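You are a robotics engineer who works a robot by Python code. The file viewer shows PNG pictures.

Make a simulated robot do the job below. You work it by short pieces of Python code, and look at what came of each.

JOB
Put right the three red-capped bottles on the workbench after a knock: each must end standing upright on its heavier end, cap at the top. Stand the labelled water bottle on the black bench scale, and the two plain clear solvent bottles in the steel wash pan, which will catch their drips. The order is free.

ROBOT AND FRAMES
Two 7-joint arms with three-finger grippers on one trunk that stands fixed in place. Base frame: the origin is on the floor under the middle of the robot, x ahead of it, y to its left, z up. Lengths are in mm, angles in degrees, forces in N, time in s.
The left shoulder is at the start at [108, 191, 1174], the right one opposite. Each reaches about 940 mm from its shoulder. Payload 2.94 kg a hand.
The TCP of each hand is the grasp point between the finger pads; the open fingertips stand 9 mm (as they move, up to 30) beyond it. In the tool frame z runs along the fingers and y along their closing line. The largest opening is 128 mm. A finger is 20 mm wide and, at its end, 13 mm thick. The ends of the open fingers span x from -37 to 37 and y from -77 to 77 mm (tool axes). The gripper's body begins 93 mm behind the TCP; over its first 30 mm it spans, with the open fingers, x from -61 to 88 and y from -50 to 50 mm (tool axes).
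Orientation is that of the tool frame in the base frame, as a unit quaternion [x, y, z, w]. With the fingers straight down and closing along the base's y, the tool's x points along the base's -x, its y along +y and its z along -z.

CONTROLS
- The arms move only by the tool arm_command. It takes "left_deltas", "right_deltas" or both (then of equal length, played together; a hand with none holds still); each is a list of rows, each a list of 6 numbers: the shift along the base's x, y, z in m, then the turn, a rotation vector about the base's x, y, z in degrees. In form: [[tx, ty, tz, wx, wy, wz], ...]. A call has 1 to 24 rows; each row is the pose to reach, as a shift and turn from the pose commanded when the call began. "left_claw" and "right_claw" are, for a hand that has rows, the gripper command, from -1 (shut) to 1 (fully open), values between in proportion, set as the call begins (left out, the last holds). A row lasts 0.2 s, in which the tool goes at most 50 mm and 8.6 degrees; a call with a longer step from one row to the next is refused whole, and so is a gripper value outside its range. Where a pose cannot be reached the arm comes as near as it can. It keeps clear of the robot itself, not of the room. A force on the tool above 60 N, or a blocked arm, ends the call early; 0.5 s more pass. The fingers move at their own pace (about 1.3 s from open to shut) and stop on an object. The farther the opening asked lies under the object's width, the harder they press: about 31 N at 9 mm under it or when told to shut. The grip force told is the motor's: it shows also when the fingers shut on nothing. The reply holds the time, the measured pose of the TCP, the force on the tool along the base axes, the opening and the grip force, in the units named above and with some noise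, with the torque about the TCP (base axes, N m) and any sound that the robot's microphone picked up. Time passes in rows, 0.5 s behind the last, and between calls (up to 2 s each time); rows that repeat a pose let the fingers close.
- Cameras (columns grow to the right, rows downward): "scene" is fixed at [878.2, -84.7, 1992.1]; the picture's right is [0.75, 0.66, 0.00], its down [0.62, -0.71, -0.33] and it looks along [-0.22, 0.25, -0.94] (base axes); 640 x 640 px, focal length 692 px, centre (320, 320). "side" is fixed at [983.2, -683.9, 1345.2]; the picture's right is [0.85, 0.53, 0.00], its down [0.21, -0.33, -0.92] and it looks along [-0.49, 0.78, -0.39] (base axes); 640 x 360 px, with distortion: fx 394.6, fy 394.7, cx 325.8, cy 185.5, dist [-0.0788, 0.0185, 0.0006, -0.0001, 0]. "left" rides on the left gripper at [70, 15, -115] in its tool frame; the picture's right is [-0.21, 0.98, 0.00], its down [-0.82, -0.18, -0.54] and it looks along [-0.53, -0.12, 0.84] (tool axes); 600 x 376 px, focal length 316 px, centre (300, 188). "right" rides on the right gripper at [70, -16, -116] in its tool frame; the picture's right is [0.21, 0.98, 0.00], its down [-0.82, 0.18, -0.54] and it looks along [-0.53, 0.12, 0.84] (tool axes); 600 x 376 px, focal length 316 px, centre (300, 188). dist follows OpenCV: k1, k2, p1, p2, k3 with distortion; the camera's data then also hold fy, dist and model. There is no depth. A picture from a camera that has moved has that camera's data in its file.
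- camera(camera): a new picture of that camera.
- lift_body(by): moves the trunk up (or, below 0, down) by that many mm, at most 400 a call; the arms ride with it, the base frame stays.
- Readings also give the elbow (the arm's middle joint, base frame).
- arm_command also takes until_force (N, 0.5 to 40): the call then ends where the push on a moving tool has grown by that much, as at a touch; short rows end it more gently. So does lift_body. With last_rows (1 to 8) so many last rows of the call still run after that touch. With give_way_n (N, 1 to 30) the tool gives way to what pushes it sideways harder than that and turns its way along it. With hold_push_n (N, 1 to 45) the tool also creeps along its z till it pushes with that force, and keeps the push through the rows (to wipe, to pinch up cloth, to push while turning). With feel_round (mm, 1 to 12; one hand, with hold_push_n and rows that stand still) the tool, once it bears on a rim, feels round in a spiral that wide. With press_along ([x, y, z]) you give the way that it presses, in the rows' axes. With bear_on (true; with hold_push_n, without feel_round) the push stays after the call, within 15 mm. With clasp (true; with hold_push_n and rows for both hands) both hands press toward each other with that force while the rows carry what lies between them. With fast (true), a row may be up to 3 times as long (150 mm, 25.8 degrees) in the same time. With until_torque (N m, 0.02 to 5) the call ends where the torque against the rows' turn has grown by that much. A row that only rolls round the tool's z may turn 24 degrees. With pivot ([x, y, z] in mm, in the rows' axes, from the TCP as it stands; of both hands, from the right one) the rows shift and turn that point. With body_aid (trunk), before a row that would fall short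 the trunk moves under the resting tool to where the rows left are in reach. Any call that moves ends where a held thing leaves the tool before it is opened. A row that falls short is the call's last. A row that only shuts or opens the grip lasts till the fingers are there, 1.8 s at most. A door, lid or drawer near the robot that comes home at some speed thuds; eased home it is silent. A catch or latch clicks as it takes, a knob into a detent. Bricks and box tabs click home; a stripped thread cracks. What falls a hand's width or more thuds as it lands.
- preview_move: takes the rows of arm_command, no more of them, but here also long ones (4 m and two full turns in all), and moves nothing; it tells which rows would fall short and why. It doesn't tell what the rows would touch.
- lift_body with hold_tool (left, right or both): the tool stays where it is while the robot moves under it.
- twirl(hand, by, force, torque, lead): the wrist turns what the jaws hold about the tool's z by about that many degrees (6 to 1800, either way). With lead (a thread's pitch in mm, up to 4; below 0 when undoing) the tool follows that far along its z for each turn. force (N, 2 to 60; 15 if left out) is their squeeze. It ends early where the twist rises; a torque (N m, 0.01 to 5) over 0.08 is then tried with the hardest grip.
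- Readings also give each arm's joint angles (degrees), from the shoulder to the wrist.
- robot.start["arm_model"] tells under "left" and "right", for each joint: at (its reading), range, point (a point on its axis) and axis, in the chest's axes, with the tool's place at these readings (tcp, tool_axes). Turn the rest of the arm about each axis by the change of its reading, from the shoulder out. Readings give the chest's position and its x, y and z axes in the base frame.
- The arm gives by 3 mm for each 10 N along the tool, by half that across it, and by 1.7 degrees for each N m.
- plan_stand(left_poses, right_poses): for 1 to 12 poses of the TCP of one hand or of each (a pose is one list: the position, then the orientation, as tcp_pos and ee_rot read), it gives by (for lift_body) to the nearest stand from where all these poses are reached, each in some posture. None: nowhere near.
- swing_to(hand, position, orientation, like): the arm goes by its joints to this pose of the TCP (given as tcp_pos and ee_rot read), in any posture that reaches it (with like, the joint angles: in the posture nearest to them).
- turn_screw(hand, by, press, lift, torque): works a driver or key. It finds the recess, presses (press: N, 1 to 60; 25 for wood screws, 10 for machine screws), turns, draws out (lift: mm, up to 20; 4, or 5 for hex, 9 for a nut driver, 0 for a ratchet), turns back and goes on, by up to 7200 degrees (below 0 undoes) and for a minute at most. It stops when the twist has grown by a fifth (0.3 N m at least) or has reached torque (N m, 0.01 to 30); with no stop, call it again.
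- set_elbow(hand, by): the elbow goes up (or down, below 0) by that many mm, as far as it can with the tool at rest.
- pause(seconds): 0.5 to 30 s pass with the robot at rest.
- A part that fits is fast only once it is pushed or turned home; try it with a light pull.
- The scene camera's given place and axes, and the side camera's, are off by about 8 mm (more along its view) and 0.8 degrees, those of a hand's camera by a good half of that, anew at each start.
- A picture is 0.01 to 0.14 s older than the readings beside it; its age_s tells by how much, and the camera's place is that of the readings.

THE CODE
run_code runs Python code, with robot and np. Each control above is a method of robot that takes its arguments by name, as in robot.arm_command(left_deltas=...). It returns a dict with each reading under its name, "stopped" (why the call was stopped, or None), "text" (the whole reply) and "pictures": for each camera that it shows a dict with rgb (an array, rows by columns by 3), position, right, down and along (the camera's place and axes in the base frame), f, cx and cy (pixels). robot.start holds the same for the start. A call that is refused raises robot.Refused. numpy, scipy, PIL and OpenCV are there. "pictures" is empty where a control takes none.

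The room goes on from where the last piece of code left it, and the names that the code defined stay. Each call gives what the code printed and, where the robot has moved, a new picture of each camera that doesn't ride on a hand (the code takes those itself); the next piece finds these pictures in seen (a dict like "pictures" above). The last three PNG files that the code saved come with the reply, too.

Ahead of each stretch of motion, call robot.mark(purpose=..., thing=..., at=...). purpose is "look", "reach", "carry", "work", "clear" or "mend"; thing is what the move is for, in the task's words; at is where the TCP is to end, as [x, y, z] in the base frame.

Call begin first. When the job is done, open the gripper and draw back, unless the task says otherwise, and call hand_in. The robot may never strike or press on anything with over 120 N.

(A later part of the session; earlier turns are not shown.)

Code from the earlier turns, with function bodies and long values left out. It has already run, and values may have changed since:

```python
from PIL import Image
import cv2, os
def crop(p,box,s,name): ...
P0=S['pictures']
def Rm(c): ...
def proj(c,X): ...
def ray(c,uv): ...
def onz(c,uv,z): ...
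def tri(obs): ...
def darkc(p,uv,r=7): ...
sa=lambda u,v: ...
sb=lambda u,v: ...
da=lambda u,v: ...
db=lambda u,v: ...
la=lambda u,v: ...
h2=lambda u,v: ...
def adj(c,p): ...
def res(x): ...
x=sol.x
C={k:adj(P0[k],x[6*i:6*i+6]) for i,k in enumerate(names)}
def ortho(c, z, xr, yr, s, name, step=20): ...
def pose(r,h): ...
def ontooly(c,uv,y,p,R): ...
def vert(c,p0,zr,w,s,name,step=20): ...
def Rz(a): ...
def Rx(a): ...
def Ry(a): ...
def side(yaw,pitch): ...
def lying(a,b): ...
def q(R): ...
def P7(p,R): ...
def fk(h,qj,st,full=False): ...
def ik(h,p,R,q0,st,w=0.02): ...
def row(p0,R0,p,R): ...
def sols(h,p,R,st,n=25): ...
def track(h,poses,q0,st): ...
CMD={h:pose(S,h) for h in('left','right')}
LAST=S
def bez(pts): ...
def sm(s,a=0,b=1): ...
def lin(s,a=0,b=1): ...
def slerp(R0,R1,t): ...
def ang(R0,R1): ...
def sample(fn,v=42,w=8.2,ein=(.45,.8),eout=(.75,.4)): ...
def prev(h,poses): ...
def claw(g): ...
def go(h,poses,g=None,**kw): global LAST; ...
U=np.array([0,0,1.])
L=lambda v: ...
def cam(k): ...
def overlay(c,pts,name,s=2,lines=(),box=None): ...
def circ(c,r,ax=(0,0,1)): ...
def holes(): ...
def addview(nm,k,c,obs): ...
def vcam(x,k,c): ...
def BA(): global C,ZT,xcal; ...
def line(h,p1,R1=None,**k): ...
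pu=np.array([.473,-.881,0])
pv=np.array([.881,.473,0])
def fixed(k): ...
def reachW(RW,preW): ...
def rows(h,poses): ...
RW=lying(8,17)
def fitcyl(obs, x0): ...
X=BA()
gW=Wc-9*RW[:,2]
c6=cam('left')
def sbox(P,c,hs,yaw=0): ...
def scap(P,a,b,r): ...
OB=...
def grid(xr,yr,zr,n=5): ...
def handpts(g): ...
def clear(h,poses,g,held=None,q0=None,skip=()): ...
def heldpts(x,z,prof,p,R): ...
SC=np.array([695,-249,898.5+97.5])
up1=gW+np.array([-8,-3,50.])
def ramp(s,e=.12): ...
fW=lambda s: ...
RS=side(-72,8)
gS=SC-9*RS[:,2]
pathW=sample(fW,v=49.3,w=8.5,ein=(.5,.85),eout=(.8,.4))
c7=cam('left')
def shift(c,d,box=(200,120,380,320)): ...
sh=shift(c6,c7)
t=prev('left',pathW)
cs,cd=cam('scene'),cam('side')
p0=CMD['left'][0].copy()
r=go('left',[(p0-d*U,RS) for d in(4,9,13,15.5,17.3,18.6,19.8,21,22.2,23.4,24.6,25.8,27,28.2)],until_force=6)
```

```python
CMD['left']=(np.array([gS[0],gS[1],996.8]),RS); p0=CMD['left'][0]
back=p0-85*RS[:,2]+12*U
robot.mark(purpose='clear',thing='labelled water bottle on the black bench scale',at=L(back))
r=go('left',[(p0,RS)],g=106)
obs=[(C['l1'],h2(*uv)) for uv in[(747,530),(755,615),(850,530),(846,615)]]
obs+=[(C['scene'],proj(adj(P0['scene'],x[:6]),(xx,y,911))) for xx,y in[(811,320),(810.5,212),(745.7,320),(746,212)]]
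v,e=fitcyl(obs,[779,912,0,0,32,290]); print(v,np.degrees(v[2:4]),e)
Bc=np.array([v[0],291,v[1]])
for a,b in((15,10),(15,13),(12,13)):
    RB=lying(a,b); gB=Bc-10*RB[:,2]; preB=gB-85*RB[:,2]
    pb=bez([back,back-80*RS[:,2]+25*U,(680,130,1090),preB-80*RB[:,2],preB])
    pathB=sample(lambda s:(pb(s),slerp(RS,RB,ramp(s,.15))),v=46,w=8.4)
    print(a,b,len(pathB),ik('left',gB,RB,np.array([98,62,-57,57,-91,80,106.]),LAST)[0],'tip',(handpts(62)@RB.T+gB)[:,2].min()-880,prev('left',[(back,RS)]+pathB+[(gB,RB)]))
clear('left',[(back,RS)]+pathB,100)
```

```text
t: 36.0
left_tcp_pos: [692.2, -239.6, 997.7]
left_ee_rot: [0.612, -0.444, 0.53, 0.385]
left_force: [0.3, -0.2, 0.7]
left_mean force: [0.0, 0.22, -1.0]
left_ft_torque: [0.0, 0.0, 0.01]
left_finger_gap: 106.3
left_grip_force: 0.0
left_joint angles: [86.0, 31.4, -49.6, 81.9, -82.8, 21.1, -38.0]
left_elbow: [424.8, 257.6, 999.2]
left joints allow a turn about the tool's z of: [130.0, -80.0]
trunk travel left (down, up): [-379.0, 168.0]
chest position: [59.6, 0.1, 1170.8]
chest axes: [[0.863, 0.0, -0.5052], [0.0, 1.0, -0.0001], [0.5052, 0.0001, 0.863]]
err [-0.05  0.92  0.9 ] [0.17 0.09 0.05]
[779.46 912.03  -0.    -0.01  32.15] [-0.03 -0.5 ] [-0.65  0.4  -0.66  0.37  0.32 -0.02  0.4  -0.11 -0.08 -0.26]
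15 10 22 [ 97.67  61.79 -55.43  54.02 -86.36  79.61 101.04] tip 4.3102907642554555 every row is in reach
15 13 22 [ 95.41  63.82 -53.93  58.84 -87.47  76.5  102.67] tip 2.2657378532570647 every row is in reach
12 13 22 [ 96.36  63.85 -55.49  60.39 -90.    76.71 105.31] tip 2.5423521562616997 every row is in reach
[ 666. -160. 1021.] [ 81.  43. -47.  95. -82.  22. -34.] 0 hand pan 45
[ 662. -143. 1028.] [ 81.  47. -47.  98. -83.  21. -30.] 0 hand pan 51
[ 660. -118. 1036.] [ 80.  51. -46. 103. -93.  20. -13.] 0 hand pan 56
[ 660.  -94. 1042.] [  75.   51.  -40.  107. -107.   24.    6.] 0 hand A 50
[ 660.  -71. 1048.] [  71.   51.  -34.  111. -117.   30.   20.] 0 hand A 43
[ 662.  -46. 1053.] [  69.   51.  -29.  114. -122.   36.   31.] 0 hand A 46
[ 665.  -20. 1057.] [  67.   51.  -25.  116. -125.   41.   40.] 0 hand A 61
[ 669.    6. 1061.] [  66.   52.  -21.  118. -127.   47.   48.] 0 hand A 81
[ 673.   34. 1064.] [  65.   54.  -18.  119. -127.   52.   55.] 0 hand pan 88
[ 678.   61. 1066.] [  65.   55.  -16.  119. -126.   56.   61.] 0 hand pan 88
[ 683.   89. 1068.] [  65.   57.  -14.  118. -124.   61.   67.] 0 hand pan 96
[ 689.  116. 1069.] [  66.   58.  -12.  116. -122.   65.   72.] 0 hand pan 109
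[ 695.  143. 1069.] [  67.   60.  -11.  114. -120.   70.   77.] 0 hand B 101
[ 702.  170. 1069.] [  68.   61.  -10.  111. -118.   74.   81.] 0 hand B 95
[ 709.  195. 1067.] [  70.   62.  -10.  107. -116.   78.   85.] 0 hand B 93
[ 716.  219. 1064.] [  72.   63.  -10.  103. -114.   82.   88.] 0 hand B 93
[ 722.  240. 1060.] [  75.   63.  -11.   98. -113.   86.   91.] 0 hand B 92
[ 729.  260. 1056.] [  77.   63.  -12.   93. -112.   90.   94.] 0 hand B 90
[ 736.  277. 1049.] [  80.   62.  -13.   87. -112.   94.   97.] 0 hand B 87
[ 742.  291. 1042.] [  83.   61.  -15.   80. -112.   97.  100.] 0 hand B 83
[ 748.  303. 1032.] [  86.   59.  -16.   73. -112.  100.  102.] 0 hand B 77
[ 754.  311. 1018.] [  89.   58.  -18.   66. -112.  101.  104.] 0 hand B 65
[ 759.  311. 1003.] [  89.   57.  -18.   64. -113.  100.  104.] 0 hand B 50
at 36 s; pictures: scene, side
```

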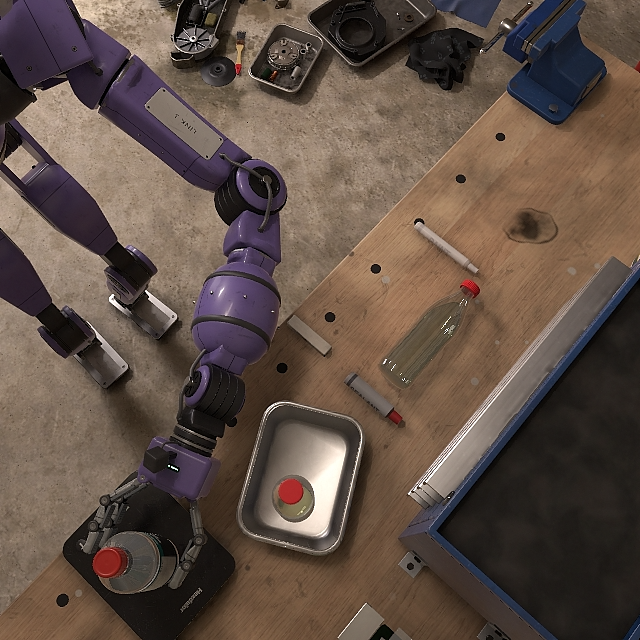

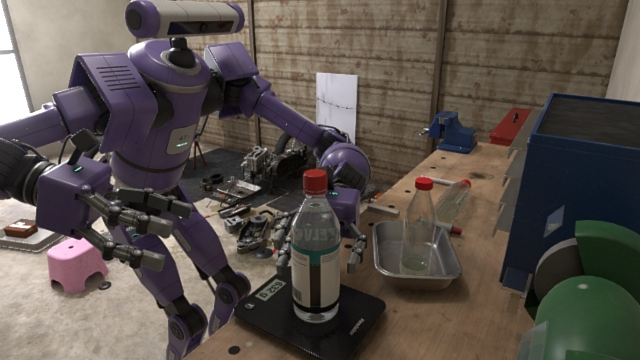

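```python
OB['W']=lambda P:scap(P,(695,-248,930),(695,-248,1110),39)
RB=lying(15,10); gB=Bc-10*RB[:,2]; preB=gB-85*RB[:,2]
pb=bez([back,back-90*RS[:,2]+22*U,(645,120,1085),preB-80*RB[:,2],preB])
pathB=sample(lambda s:(pb(s),slerp(RS,RB,ramp(s,.15))),v=46,w=8.4); print(len(pathB))
r=go('left',line('left',back,v=32,ein=(.4,.8),eout=(.7,)))
t=prev('left',pathB); print(t)
if t.startswith('every') and not r['stopped']:
    robot.mark(purpose='reach',thing='lying plain clear solvent bottle',at=L(gB))
    r=go('left',pathB,g=96)
    c9=cam('left'); overlay(c9,holes(),'a.png',lines=[circ((779.4,y,912),32,(0,1,0)) for y in(210,322)])
```

```text
22
t: 37.3
left_tcp_pos: [666.2, -158.5, 1021.1]
left_ee_rot: [0.612, -0.444, 0.529, 0.385]
left_force: [-0.4, 0.5, 0.1]
left_ft_torque: [-0.01, 0.02, 0.0]
left_finger_gap: 106.3
left_grip_force: 0.0
left_joint angles: [81.4, 43.9, -46.8, 95.7, -82.3, 22.1, -33.1]
left_elbow: [399.7, 339.6, 1009.1]
left joints allow a turn about the tool's z of: [140.0, -110.0]
trunk travel left (down, up): [-379.0, 168.0]
chest position: [59.6, -0.1, 1170.8]
chest axes: [[0.863, 0.0001, -0.5052], [0.0, 1.0, 0.0001], [0.5052, -0.0001, 0.863]]
err [-0.04  1.97  0.47] [0.22 0.16 0.  ]
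every row is in reach
t: 42.5
left_tcp_pos: [763.6, 318.4, 1002.4]
left_ee_rot: [0.707, 0.69, -0.031, 0.152]
left_force: [-0.3, 0.6, 0.3]
left_ft_torque: [-0.01, -0.03, -0.01]
left_finger_gap: 96.4
left_grip_force: 0.1
left_joint angles: [91.6, 55.4, -18.0, 55.9, -112.3, 102.3, 99.3]
left_elbow: [409.0, 388.0, 1108.7]
left joints allow a turn about the tool's z of: [270.0, -80.0]
trunk travel left (down, up): [-379.0, 168.0]
chest position: [59.7, -0.4, 1171.9]
chest axes: [[0.8635, 0.0, -0.5043], [0.0, 1.0, 0.0], [0.5043, 0.0, 0.8635]]
err [0.08 2.81 0.  ] [ 0.08  0.09 -0.08]
at 42 s; pictures: scene, side, a.png
```

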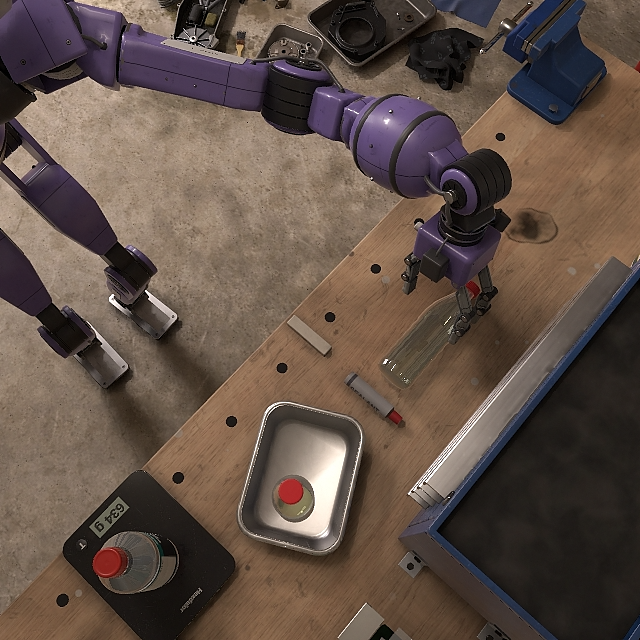

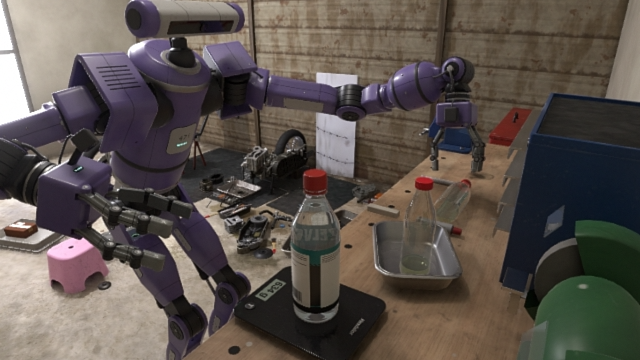

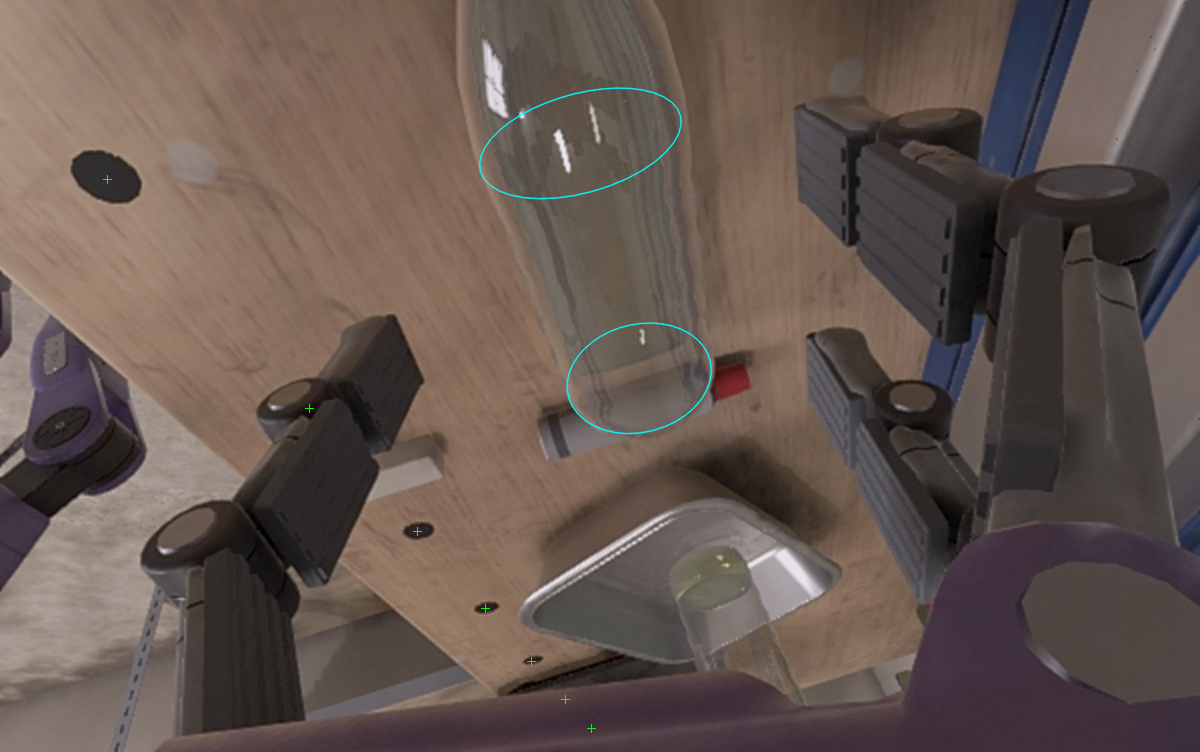

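```python
Bc=np.array([779.3,290.5,912.0]); gB=Bc-10*RB[:,2]
path=line('left',gB,v=26,eout=(.7,.4,.2)); t=prev('left',path); print(t)
r=go('left',path,g=88)
if not r['stopped'] and np.linalg.norm(r['left_force'])<4:
    r=go('left',[(gB,RB)],g=50)
c10=cam('left'); overlay(c10,holes(),'a.png',lines=[circ((779.4,y,912),32,(0,1,0)) for y in(210,322)])
cs,cd=cam('scene'),cam('side')
capA=tri([(cs,(290,492)),(cd,(425,181))]); print(capA)
ortho(cs,883,(640,920),(-160,140),3.5,'b.png')
```

```text
every row is in reach
t: 44.0
left_tcp_pos: [777.6, 295.4, 922.1]
left_ee_rot: [0.706, 0.69, -0.032, 0.153]
left_force: [0.1, -0.5, -0.5]
left_ft_torque: [0.01, 0.0, 0.0]
left_finger_gap: 88.5
left_grip_force: 0.1
left_joint angles: [87.6, 50.9, -20.6, 53.0, -113.9, 94.1, 98.0]
left_elbow: [408.0, 375.0, 1076.3]
left joints allow a turn about the tool's z of: [270.0, -80.0]
trunk travel left (down, up): [-379.0, 168.0]
chest position: [59.7, -0.4, 1171.9]
chest axes: [[0.8635, 0.0, -0.5043], [0.0, 1.0, 0.0], [0.5043, 0.0, 0.8635]]
err [-0.02  2.31  0.59] [-0.1   0.09 -0.01]
t: 45.0
left_tcp_pos: [778.4, 295.1, 923.2]
left_ee_rot: [0.706, 0.69, -0.03, 0.153]
left_force: [0.6, 0.8, 2.0]
left_mean force: [0.44, 0.29, 0.28]
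left_ft_torque: [0.06, -0.01, 0.01]
left_finger_gap: 60.7
left_grip_force: 30.8
left_joint angles: [87.6, 51.0, -20.5, 53.2, -113.9, 94.1, 98.1]
left_elbow: [408.0, 375.0, 1076.3]
left joints allow a turn about the tool's z of: [270.0, -80.0]
trunk travel left (down, up): [-379.0, 168.0]
chest position: [59.6, -0.4, 1171.9]
chest axes: [[0.8636, 0.0, -0.5042], [0.0, 1.0, 0.0], [0.5042, 0.0, 0.8636]]
err [0.78 2.01 1.69] [ 0.06 -0.07  0.02]
(array([ 795.05,  -45.91, 1083.19]), [array([0.2, 0.1]), array([-0.2, -0. ])])
at 45 s; pictures: scene, side, a.png, b.png
```

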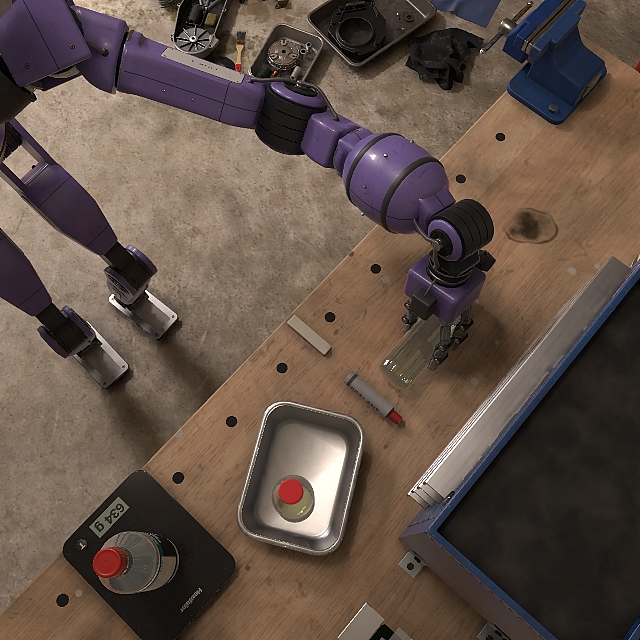

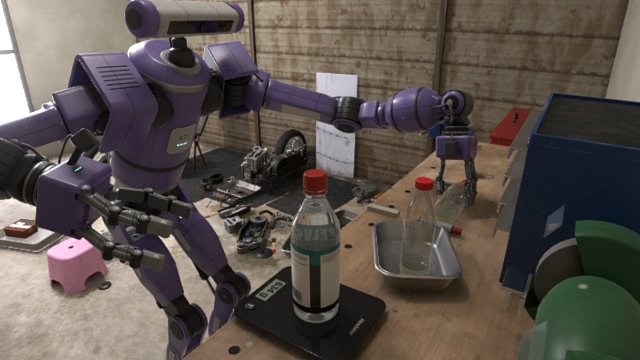

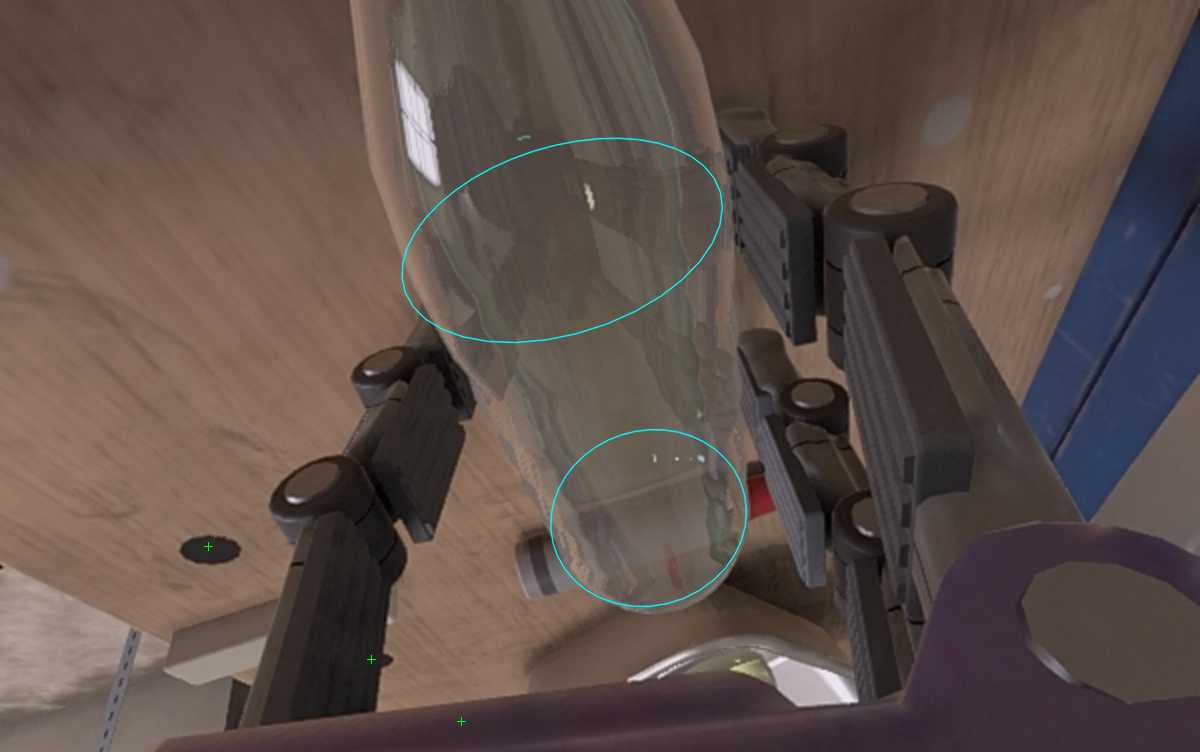

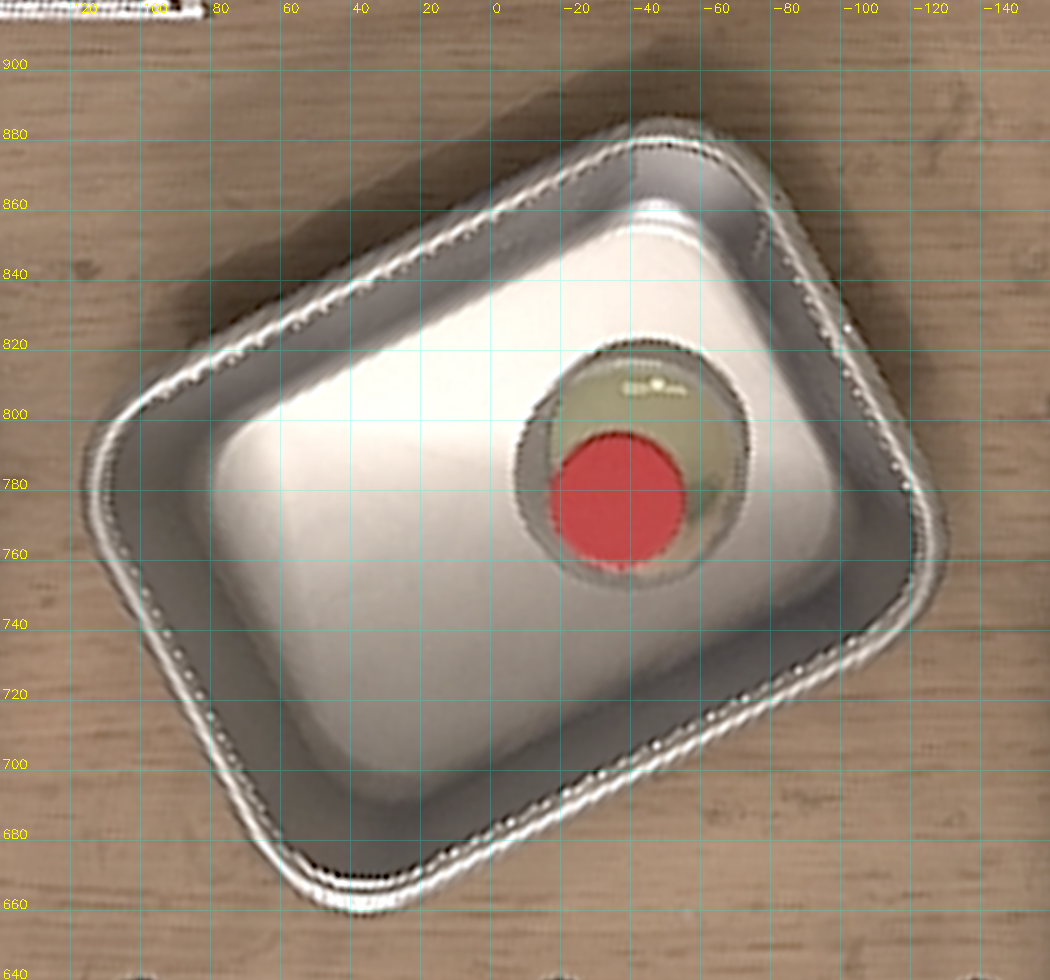

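```python
pm,Rm_=pose(LAST,'left')
HB=heldpts(779.6,912,[(202,29),(210,32),(250,32),(290,32),(330,32),(360,24),(390,13),(414,16)],pm,Rm_)
PC=np.array([776.4,-9.8,0]); P2=PC-36*pu+U*(883+90); RP2=side(-58,15); gP2=P2-11.5*RP2[:,2]+np.array([-.7,-1,0])
pb=bez([gB,gB+(-12,0,85),(740,290,1050),(715,170,1060),gP2+(-5,10,105),gP2+100*U,gP2+22*U])
fB=lambda s:(pb(s),slerp(RB,RP2,ramp((s-.06)/.68,.25)))
pathC=sample(fB,v=36,w=8.5,ein=(.35,.75),eout=(.75,.45)); print(len(pathC),ang(RB,RP2))
clear('left',pathC+[(gP2,RP2)],62,HB)
print(prev('left',pathC[1::2]+[(gP2,RP2),(gP2-120*RP2[:,2],RP2)]))
for p,R in pathC[-8:]:
    b=HB[:39].mean(0)@R.T+p; print('base u,v,z',round((b-PC)@pu),round((b-PC)@pv),round(b[2]))
```

```text
24 150.6418813190041
[776. 293. 934.] [  88.   51.  -20.   54. -114.   95.   99.] 0 hand B -1 | held B -28
[771. 292. 959.] [  89.   53.  -20.   57. -113.   98.  101.] 0 hand B 1 | held B -27
[763. 286. 985.] [  87.   55.  -19.   65. -112.   98.  100.] 0 hand B 20 | held B -1
[759. 279. 998.] [  85.   57.  -18.   72. -112.   96.   97.] 0 hand B 29 | held B 12
[ 755.  273. 1007.] [  82.   58.  -17.   78. -113.   93.   93.] 0 hand B 35 | held B 20
[ 753.  266. 1015.] [  80.   59.  -16.   83. -113.   90.   89.] 0 hand B 39 | held B 27
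[ 750.  258. 1021.] [  77.   60.  -15.   88. -113.   87.   85.] 0 hand B 42 | held B 33
[ 748.  249. 1027.] [  75.   61.  -14.   92. -114.   83.   80.] 0 hand B 45 | held B 38
[ 745.  239. 1033.] [  73.   62.  -13.   95. -114.   79.   75.] 0 hand B 49 | held B 43
[ 743.  228. 1038.] [  71.   62.  -12.   98. -115.   75.   69.] 0 hand B 53 | held B 48
[ 742.  217. 1042.] [  69.   62.  -11.  100. -115.   71.   63.] 0 hand B 55 | held B 53
[ 740.  204. 1046.] [  67.   62.  -11.  102. -114.   66.   56.] 0 hand B 58 | held seal 57
[ 739.  192. 1050.] [  65.   62.  -11.  103. -114.   62.   49.] 0 hand B 63 | held seal 56
[ 739.  179. 1053.] [  64.   61.  -10.  104. -112.   58.   41.] 0 hand B 70 | held pan 55
[ 738.  165. 1056.] [  64.   60.  -11.  103. -110.   54.   32.] 0 hand B 79 | held pan 50
[ 738.  152. 1058.] [  63.   59.  -11.  103. -107.   51.   21.] 0 hand B 90 | held pan 45
[ 739.  139. 1060.] [  63.   58.  -11.  101. -103.   49.   10.] 0 hand B 103 | held pan 42
[ 739.  126. 1062.] [ 64.  56. -11. 100. -98.  48.  -2.] 0 hand pan 103 | held pan 41
[ 740.  111. 1063.] [ 65.  54. -11.  97. -94.  48. -14.] 0 hand A 95 | held pan 42
[ 742.   91. 1064.] [ 66.  51. -11.  95. -90.  49. -26.] 0 hand A 82 | held pan 45
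[ 746.   61. 1060.] [ 69.  48. -13.  93. -90.  49. -32.] 0 hand A 57 | held pan 43
[ 751.   35. 1039.] [ 69.  46. -15.  92. -93.  47. -32.] 0 hand A 32 | held A 19
[ 753.   31. 1014.] [ 67.  44. -16.  90. -93.  46. -34.] 0 hand A 27 | held pan -4
[753.  30. 998.] [ 66.  43. -16.  90. -92.  45. -37.] 0 hand A 27 | held pan -19
[753.  30. 976.] [ 65.  42. -16.  88. -92.  44. -40.] 0 hand pan 9 | held pan -11
every row is in reach
base u,v,z -137 8 972
base u,v,z -127 11 971
base u,v,z -113 13 971
base u,v,z -95 14 971
base u,v,z -66 8 967
base u,v,z -40 1 946
base u,v,z -36 0 921
base u,v,z -35 0 905
at 45 s; pictures: scene, side
```

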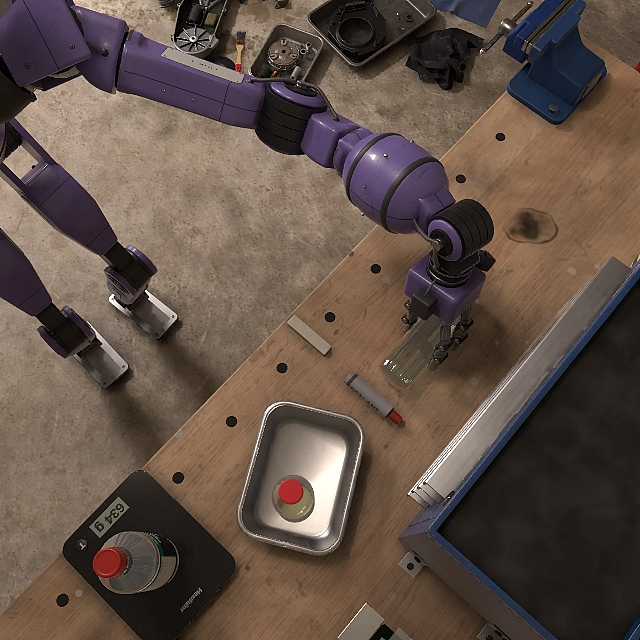

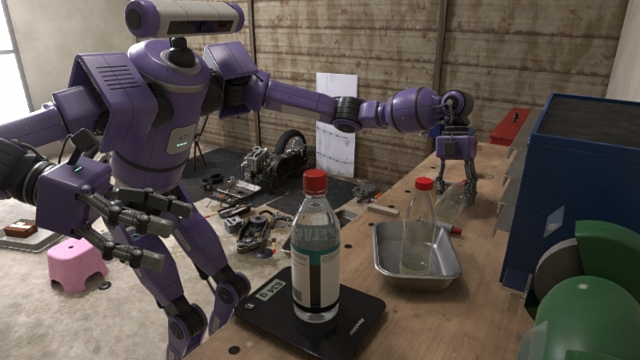

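```python
del OB['B']
t=prev('left',pathC); print(t)
if t.startswith('every'):
    robot.mark(purpose='carry',thing='second plain clear solvent bottle to the steel wash pan',at=L(gP2))
    r=go('left',pathC)
    c11=cam('left'); p,R=pose(r,'left'); Hh=HB@R.T+p
    overlay(c11,[],'a.png',lines=[Hh[40:80],Hh[160:200],[PC+a*80*pu+b*58*pv+883*U for a,b in((1,1),(1,-1),(-1,-1),(-1,1),(1,1))]])
    cs,cd=cam('scene'),cam('side')
    crop(cs,(210,330,420,570),4.5,'b.png'); crop(cd,(340,140,480,300),6,'c.png')
    print('expected top',Hh[-40:-1].mean(0),'base',Hh[:39].mean(0))
```

```text
every row is in reach
t: 50.2
left_tcp_pos: [752.6, 30.4, 998.5]
left_ee_rot: [0.694, -0.383, 0.533, 0.296]
left_force: [0.5, -0.4, -0.7]
left_ft_torque: [0.0, 0.0, 0.03]
left_finger_gap: 60.7
left_grip_force: 30.7
left_joint angles: [66.5, 44.0, -16.9, 89.7, -91.4, 44.2, -36.4]
left_elbow: [343.8, 375.7, 954.3]
left joints allow a turn about the tool's z of: [130.0, -210.0]
trunk travel left (down, up): [-379.0, 168.0]
chest position: [60.1, -0.5, 1171.4]
chest axes: [[0.8631, 0.0, -0.505], [0.0001, 1.0, 0.0001], [0.505, -0.0001, 0.8631]]
err [-0.19  0.06  0.52] [-0.19  0.06  0.1 ]
expected top [ 759.4    21.56 1117.41] base [759.1   21.08 905.41]
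at 50 s; pictures: scene, side, a.png, b.png, c.png
```

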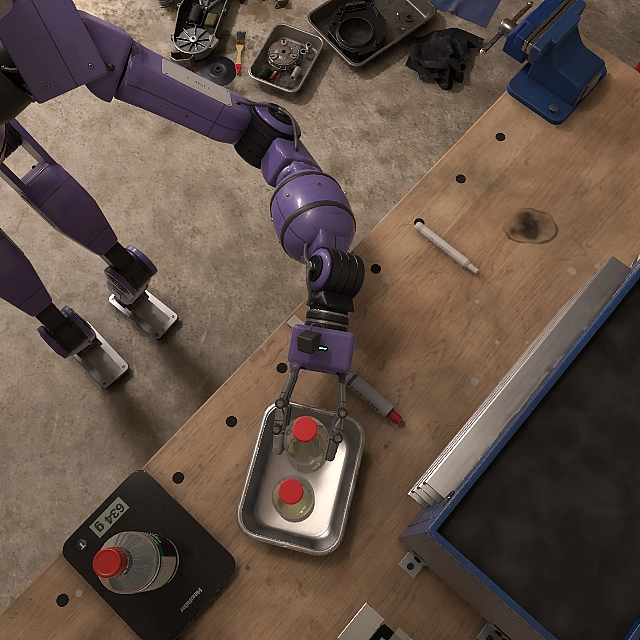

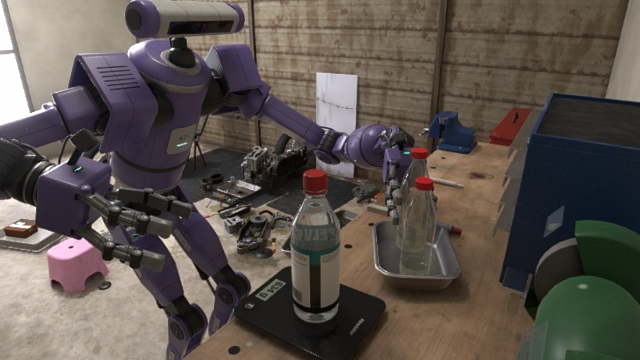

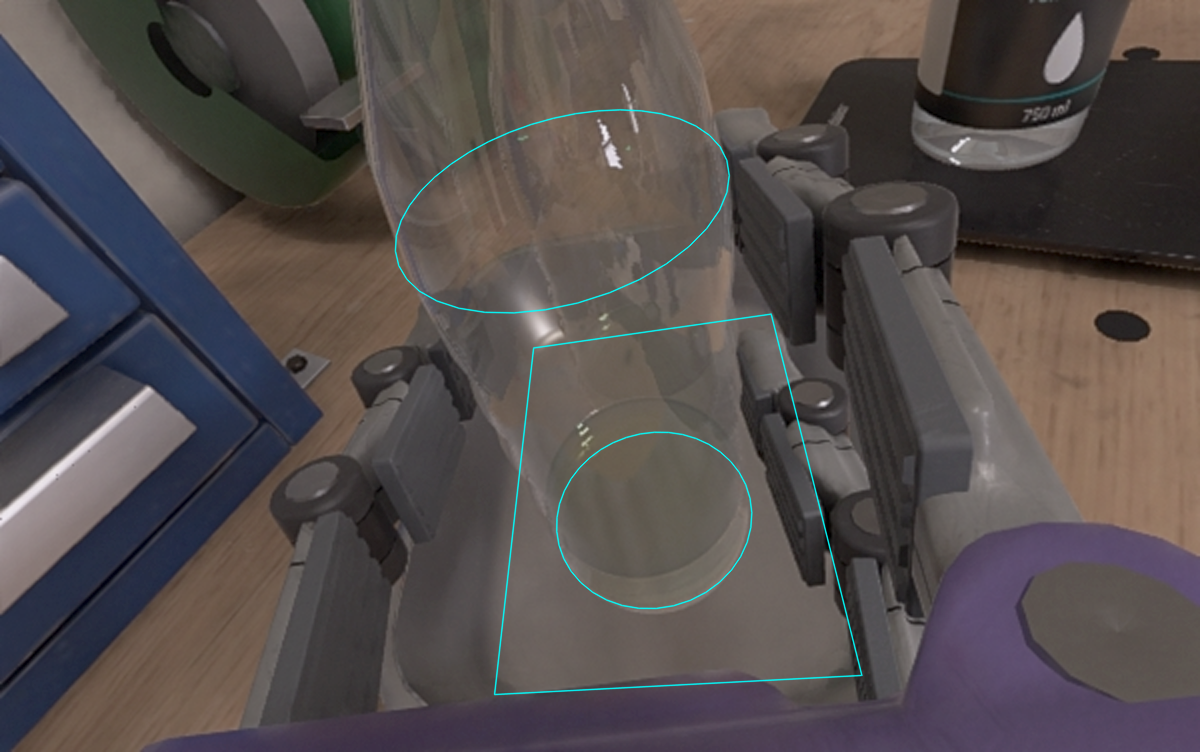

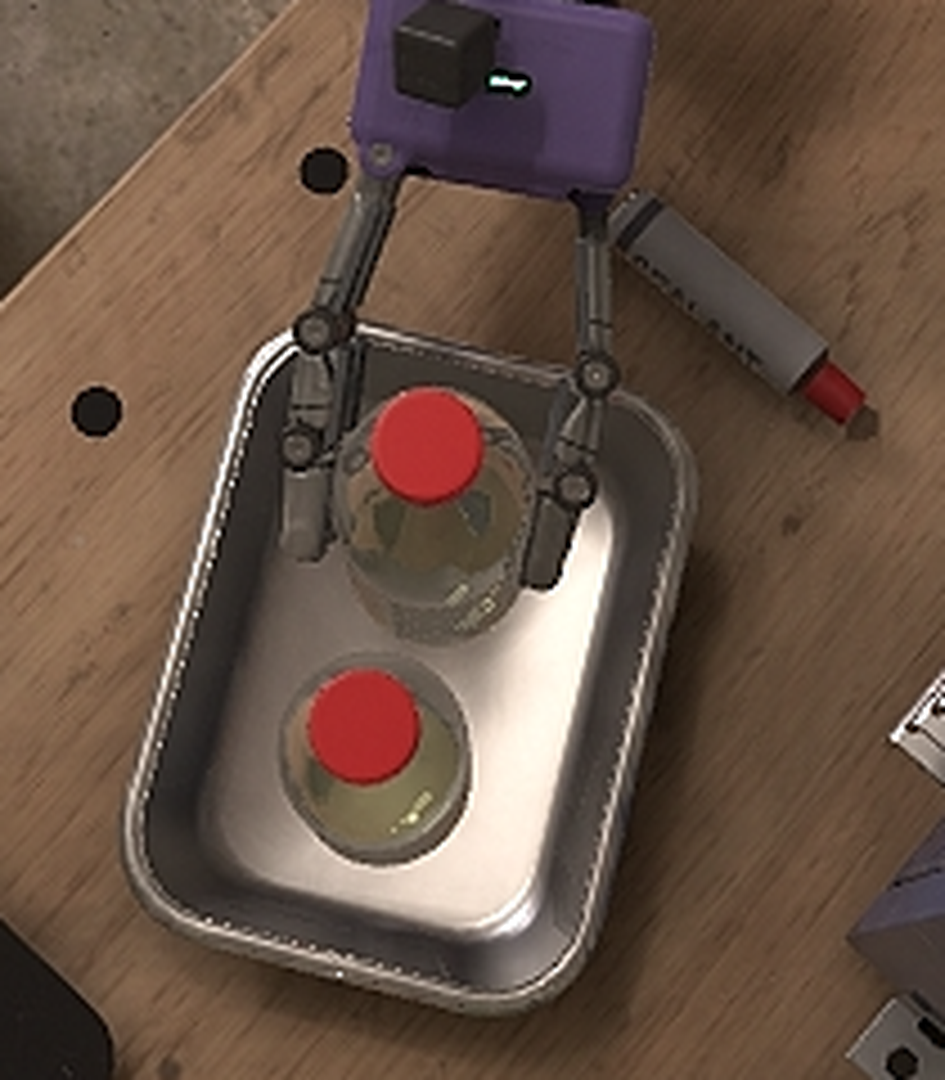

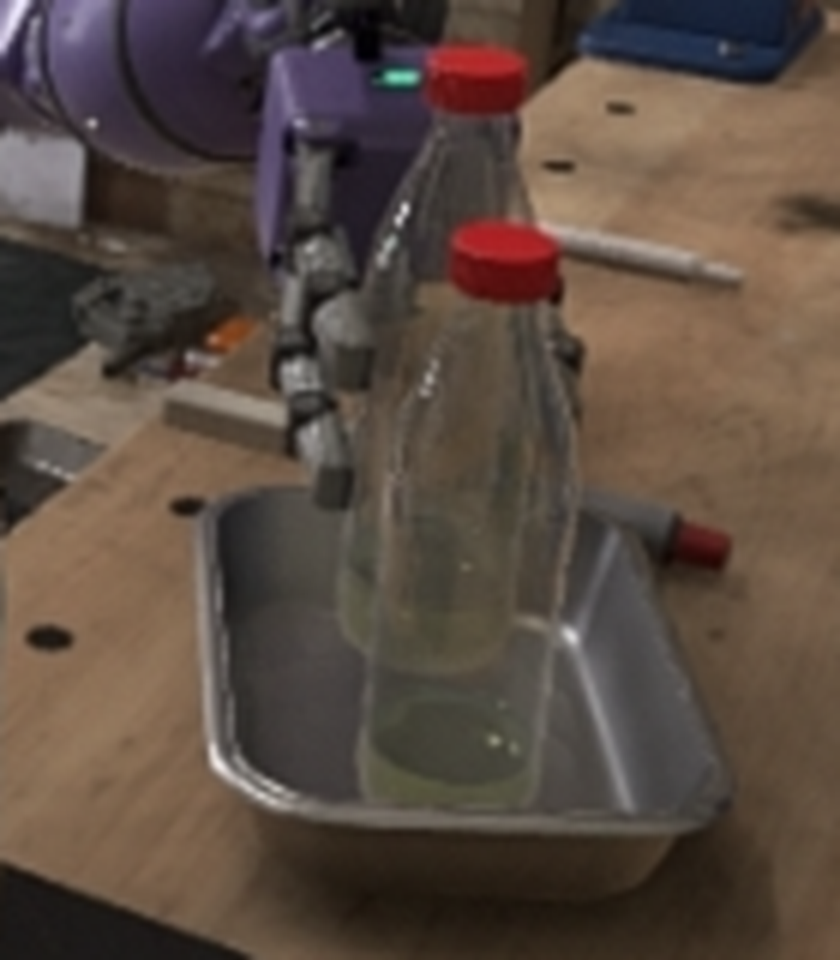

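```python
top=tri([(cs,(210+426/4.5,330+441/4.5)),(cd,(340+478/6,140+60/6))]); print(top)
if np.linalg.norm(top[0]-Hh[-40:-1].mean(0))<5:
    p0=CMD['left'][0].copy()
    r=go('left',[(p0-d*U,RP2) for d in(4,9,14,17,19,20.3,21.5,22.7,23.9,25.1,26.3,27.5,28.7)],until_force=3)
```

```text
(array([ 757.76,   23.38, 1115.68]), [array([-0.1, -0. ]), array([0.1, 0. ])])
t: 51.9
left_tcp_pos: [754.2, 32.8, 982.4]
left_ee_rot: [0.694, -0.383, 0.533, 0.296]
left_force: [0.9, 0.1, 0.6]
left_ft_torque: [0.02, 0.01, -0.01]
left_finger_gap: 60.7
left_grip_force: 31.2
left_joint angles: [65.5, 43.1, -17.1, 88.5, -90.7, 43.5, -38.9]
left_elbow: [338.1, 373.0, 951.0]
left joints allow a turn about the tool's z of: [130.0, -210.0]
trunk travel left (down, up): [-379.0, 168.0]
chest position: [59.7, -0.4, 1171.4]
chest axes: [[0.8633, 0.0, -0.5047], [0.0, 1.0, 0.0], [0.5047, 0.0, 0.8633]]
stopped in row 6 (left hand): the force on the tool changed by as much as was asked; the commanded pose now lies on the row's line, as far along as the tool got
err [ 1.41  2.46 13.12] [-0.19  0.06  0.1 ]
at 52 s; pictures: scene, side
```

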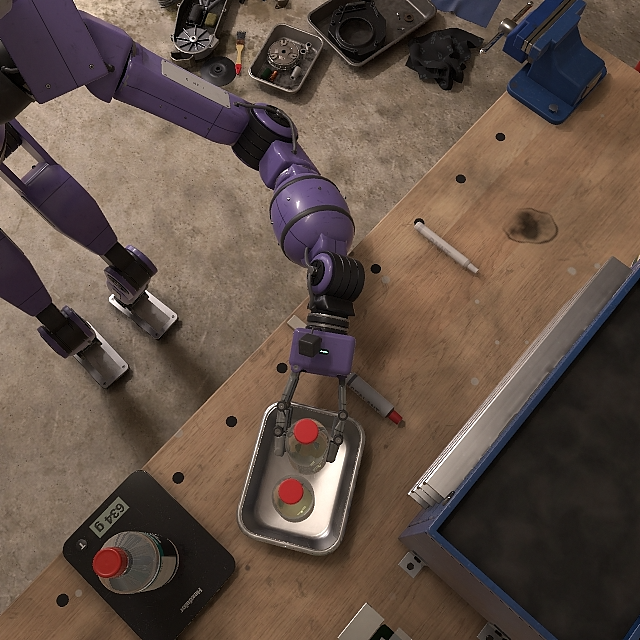

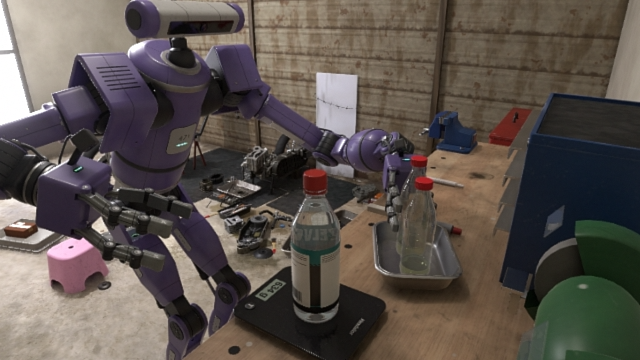

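```python
rr=[robot.camera(camera='left') for i in range(12)]
print(rr[0].keys())
if 'left_force' in rr[0]: print(np.array([a['left_force'] for a in rr]).T, np.mean([a['left_force'] for a in rr],0),np.mean([a['left_tcp_pos'] for a in rr],0))
def avg(k,n=6):
    cc=[cam(k) for i in range(n)]; c=dict(cc[0]); c['rgb']=np.mean([np.asarray(a['rgb'],float) for a in cc],0); return c
cs,cd,c12=avg('scene'),avg('side'),avg('left')
a=vert(cd,(760,24),(860,1120),70,4,None); b=vert(C['side'],X['cap'][:2],(857,1117),70,4,None)
Image.fromarray(np.hstack([a,b])).save('a.png')
ortho(C['scene'],912,(730,830),(170,440),5,'b.png',step=10)
cr=avg('right'); crop(cr,(0,0,600,376),2,'c.png')
```

```text
dict_keys(['stopped', 'text', 'taken', 'pictures'])
at 52 s; pictures: a.png, b.png, c.png
```

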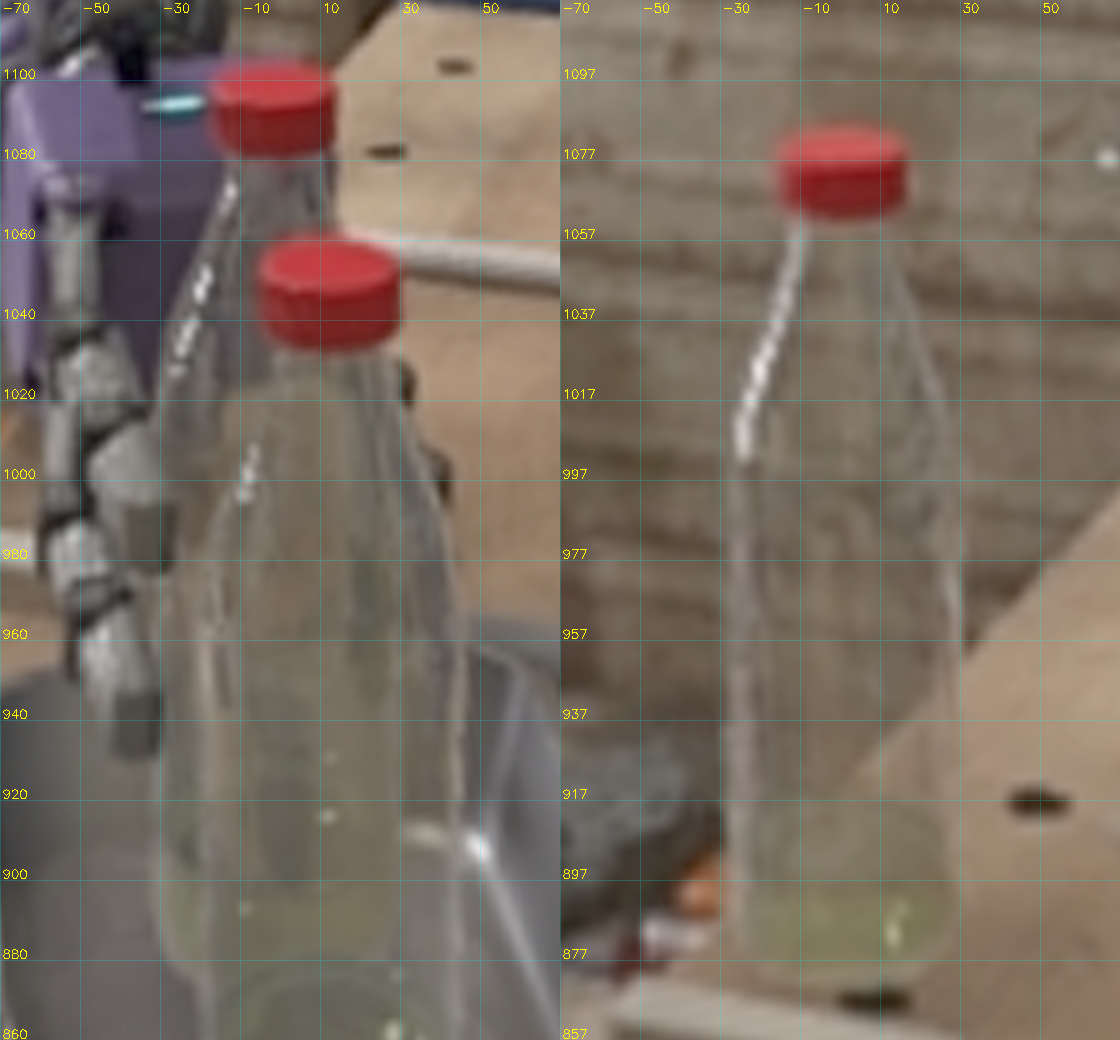

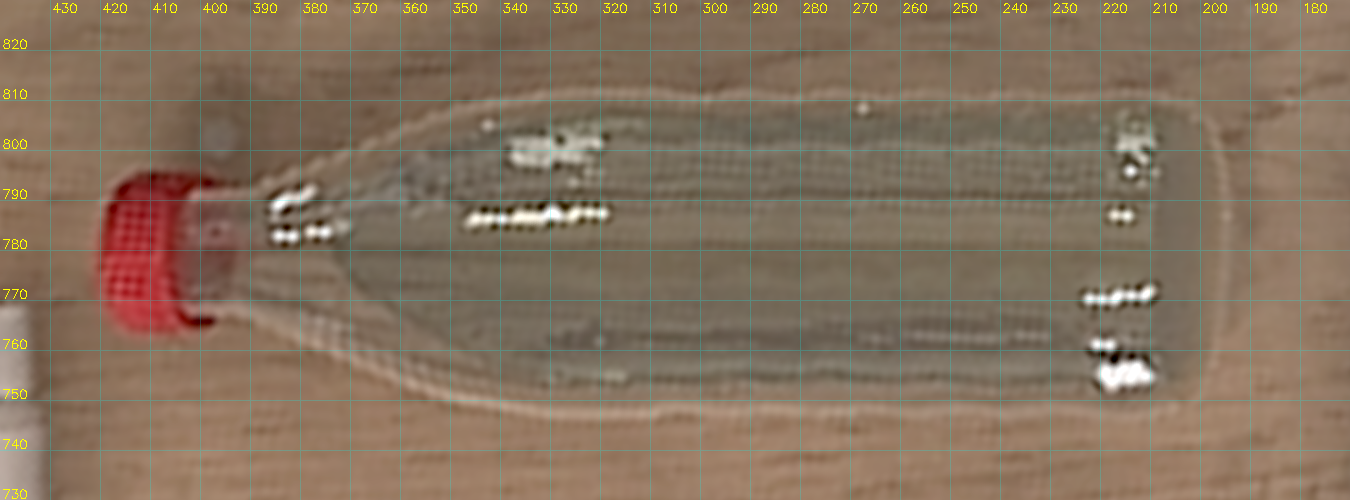

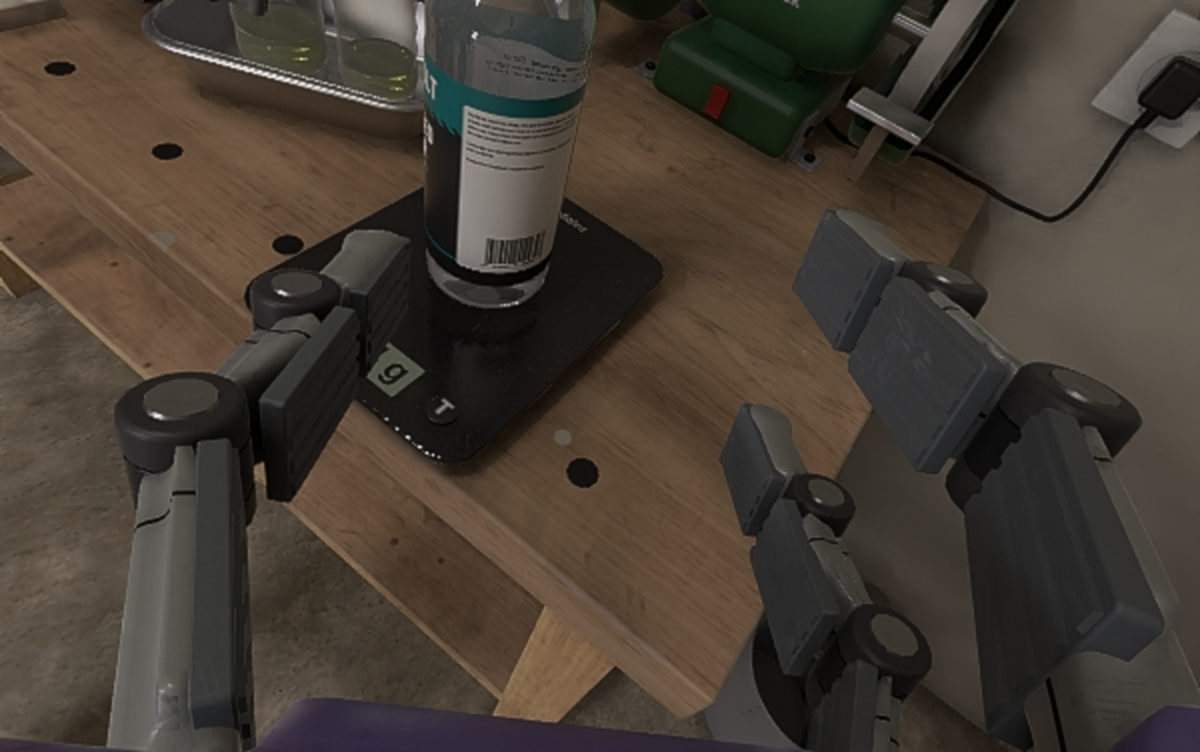

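```python
r=robot.pause(seconds=1.0); print({k:v for k,v in r.items() if 'force' in k or k=='left_tcp_pos' or 'torque' in k})
overlay(cr,[],'a.png',s=8,lines=[circ((760,24,883.3),26),circ((795,-45.5,883.3),24)],box=(60,0,230,80))
overlay(cd,[],'b.png',s=10,lines=[circ((759,24,883.3),26)],box=(370,210,470,290))
ortho(cs,883,(660,900),(-130,130),4,'c.png')
```

```text
{'left_tcp_pos': [754.2, 32.9, 982.4], 'left_force': [-0.7, -0.9, -0.1], 'left_mean force': [0.1, -0.13, 0.16], 'left_ft_torque': [0.01, 0.01, 0.02], 'left_grip_force': 30.4, 'right_force': [-0.2, 0.2, 0.5], 'right_mean force': [-0.18, -0.08, 0.21], 'right_ft_torque': [0.02, 0.01, -0.03], 'right_grip_force': 0.0}
at 53 s; pictures: scene, side, a.png, b.png, c.png
```

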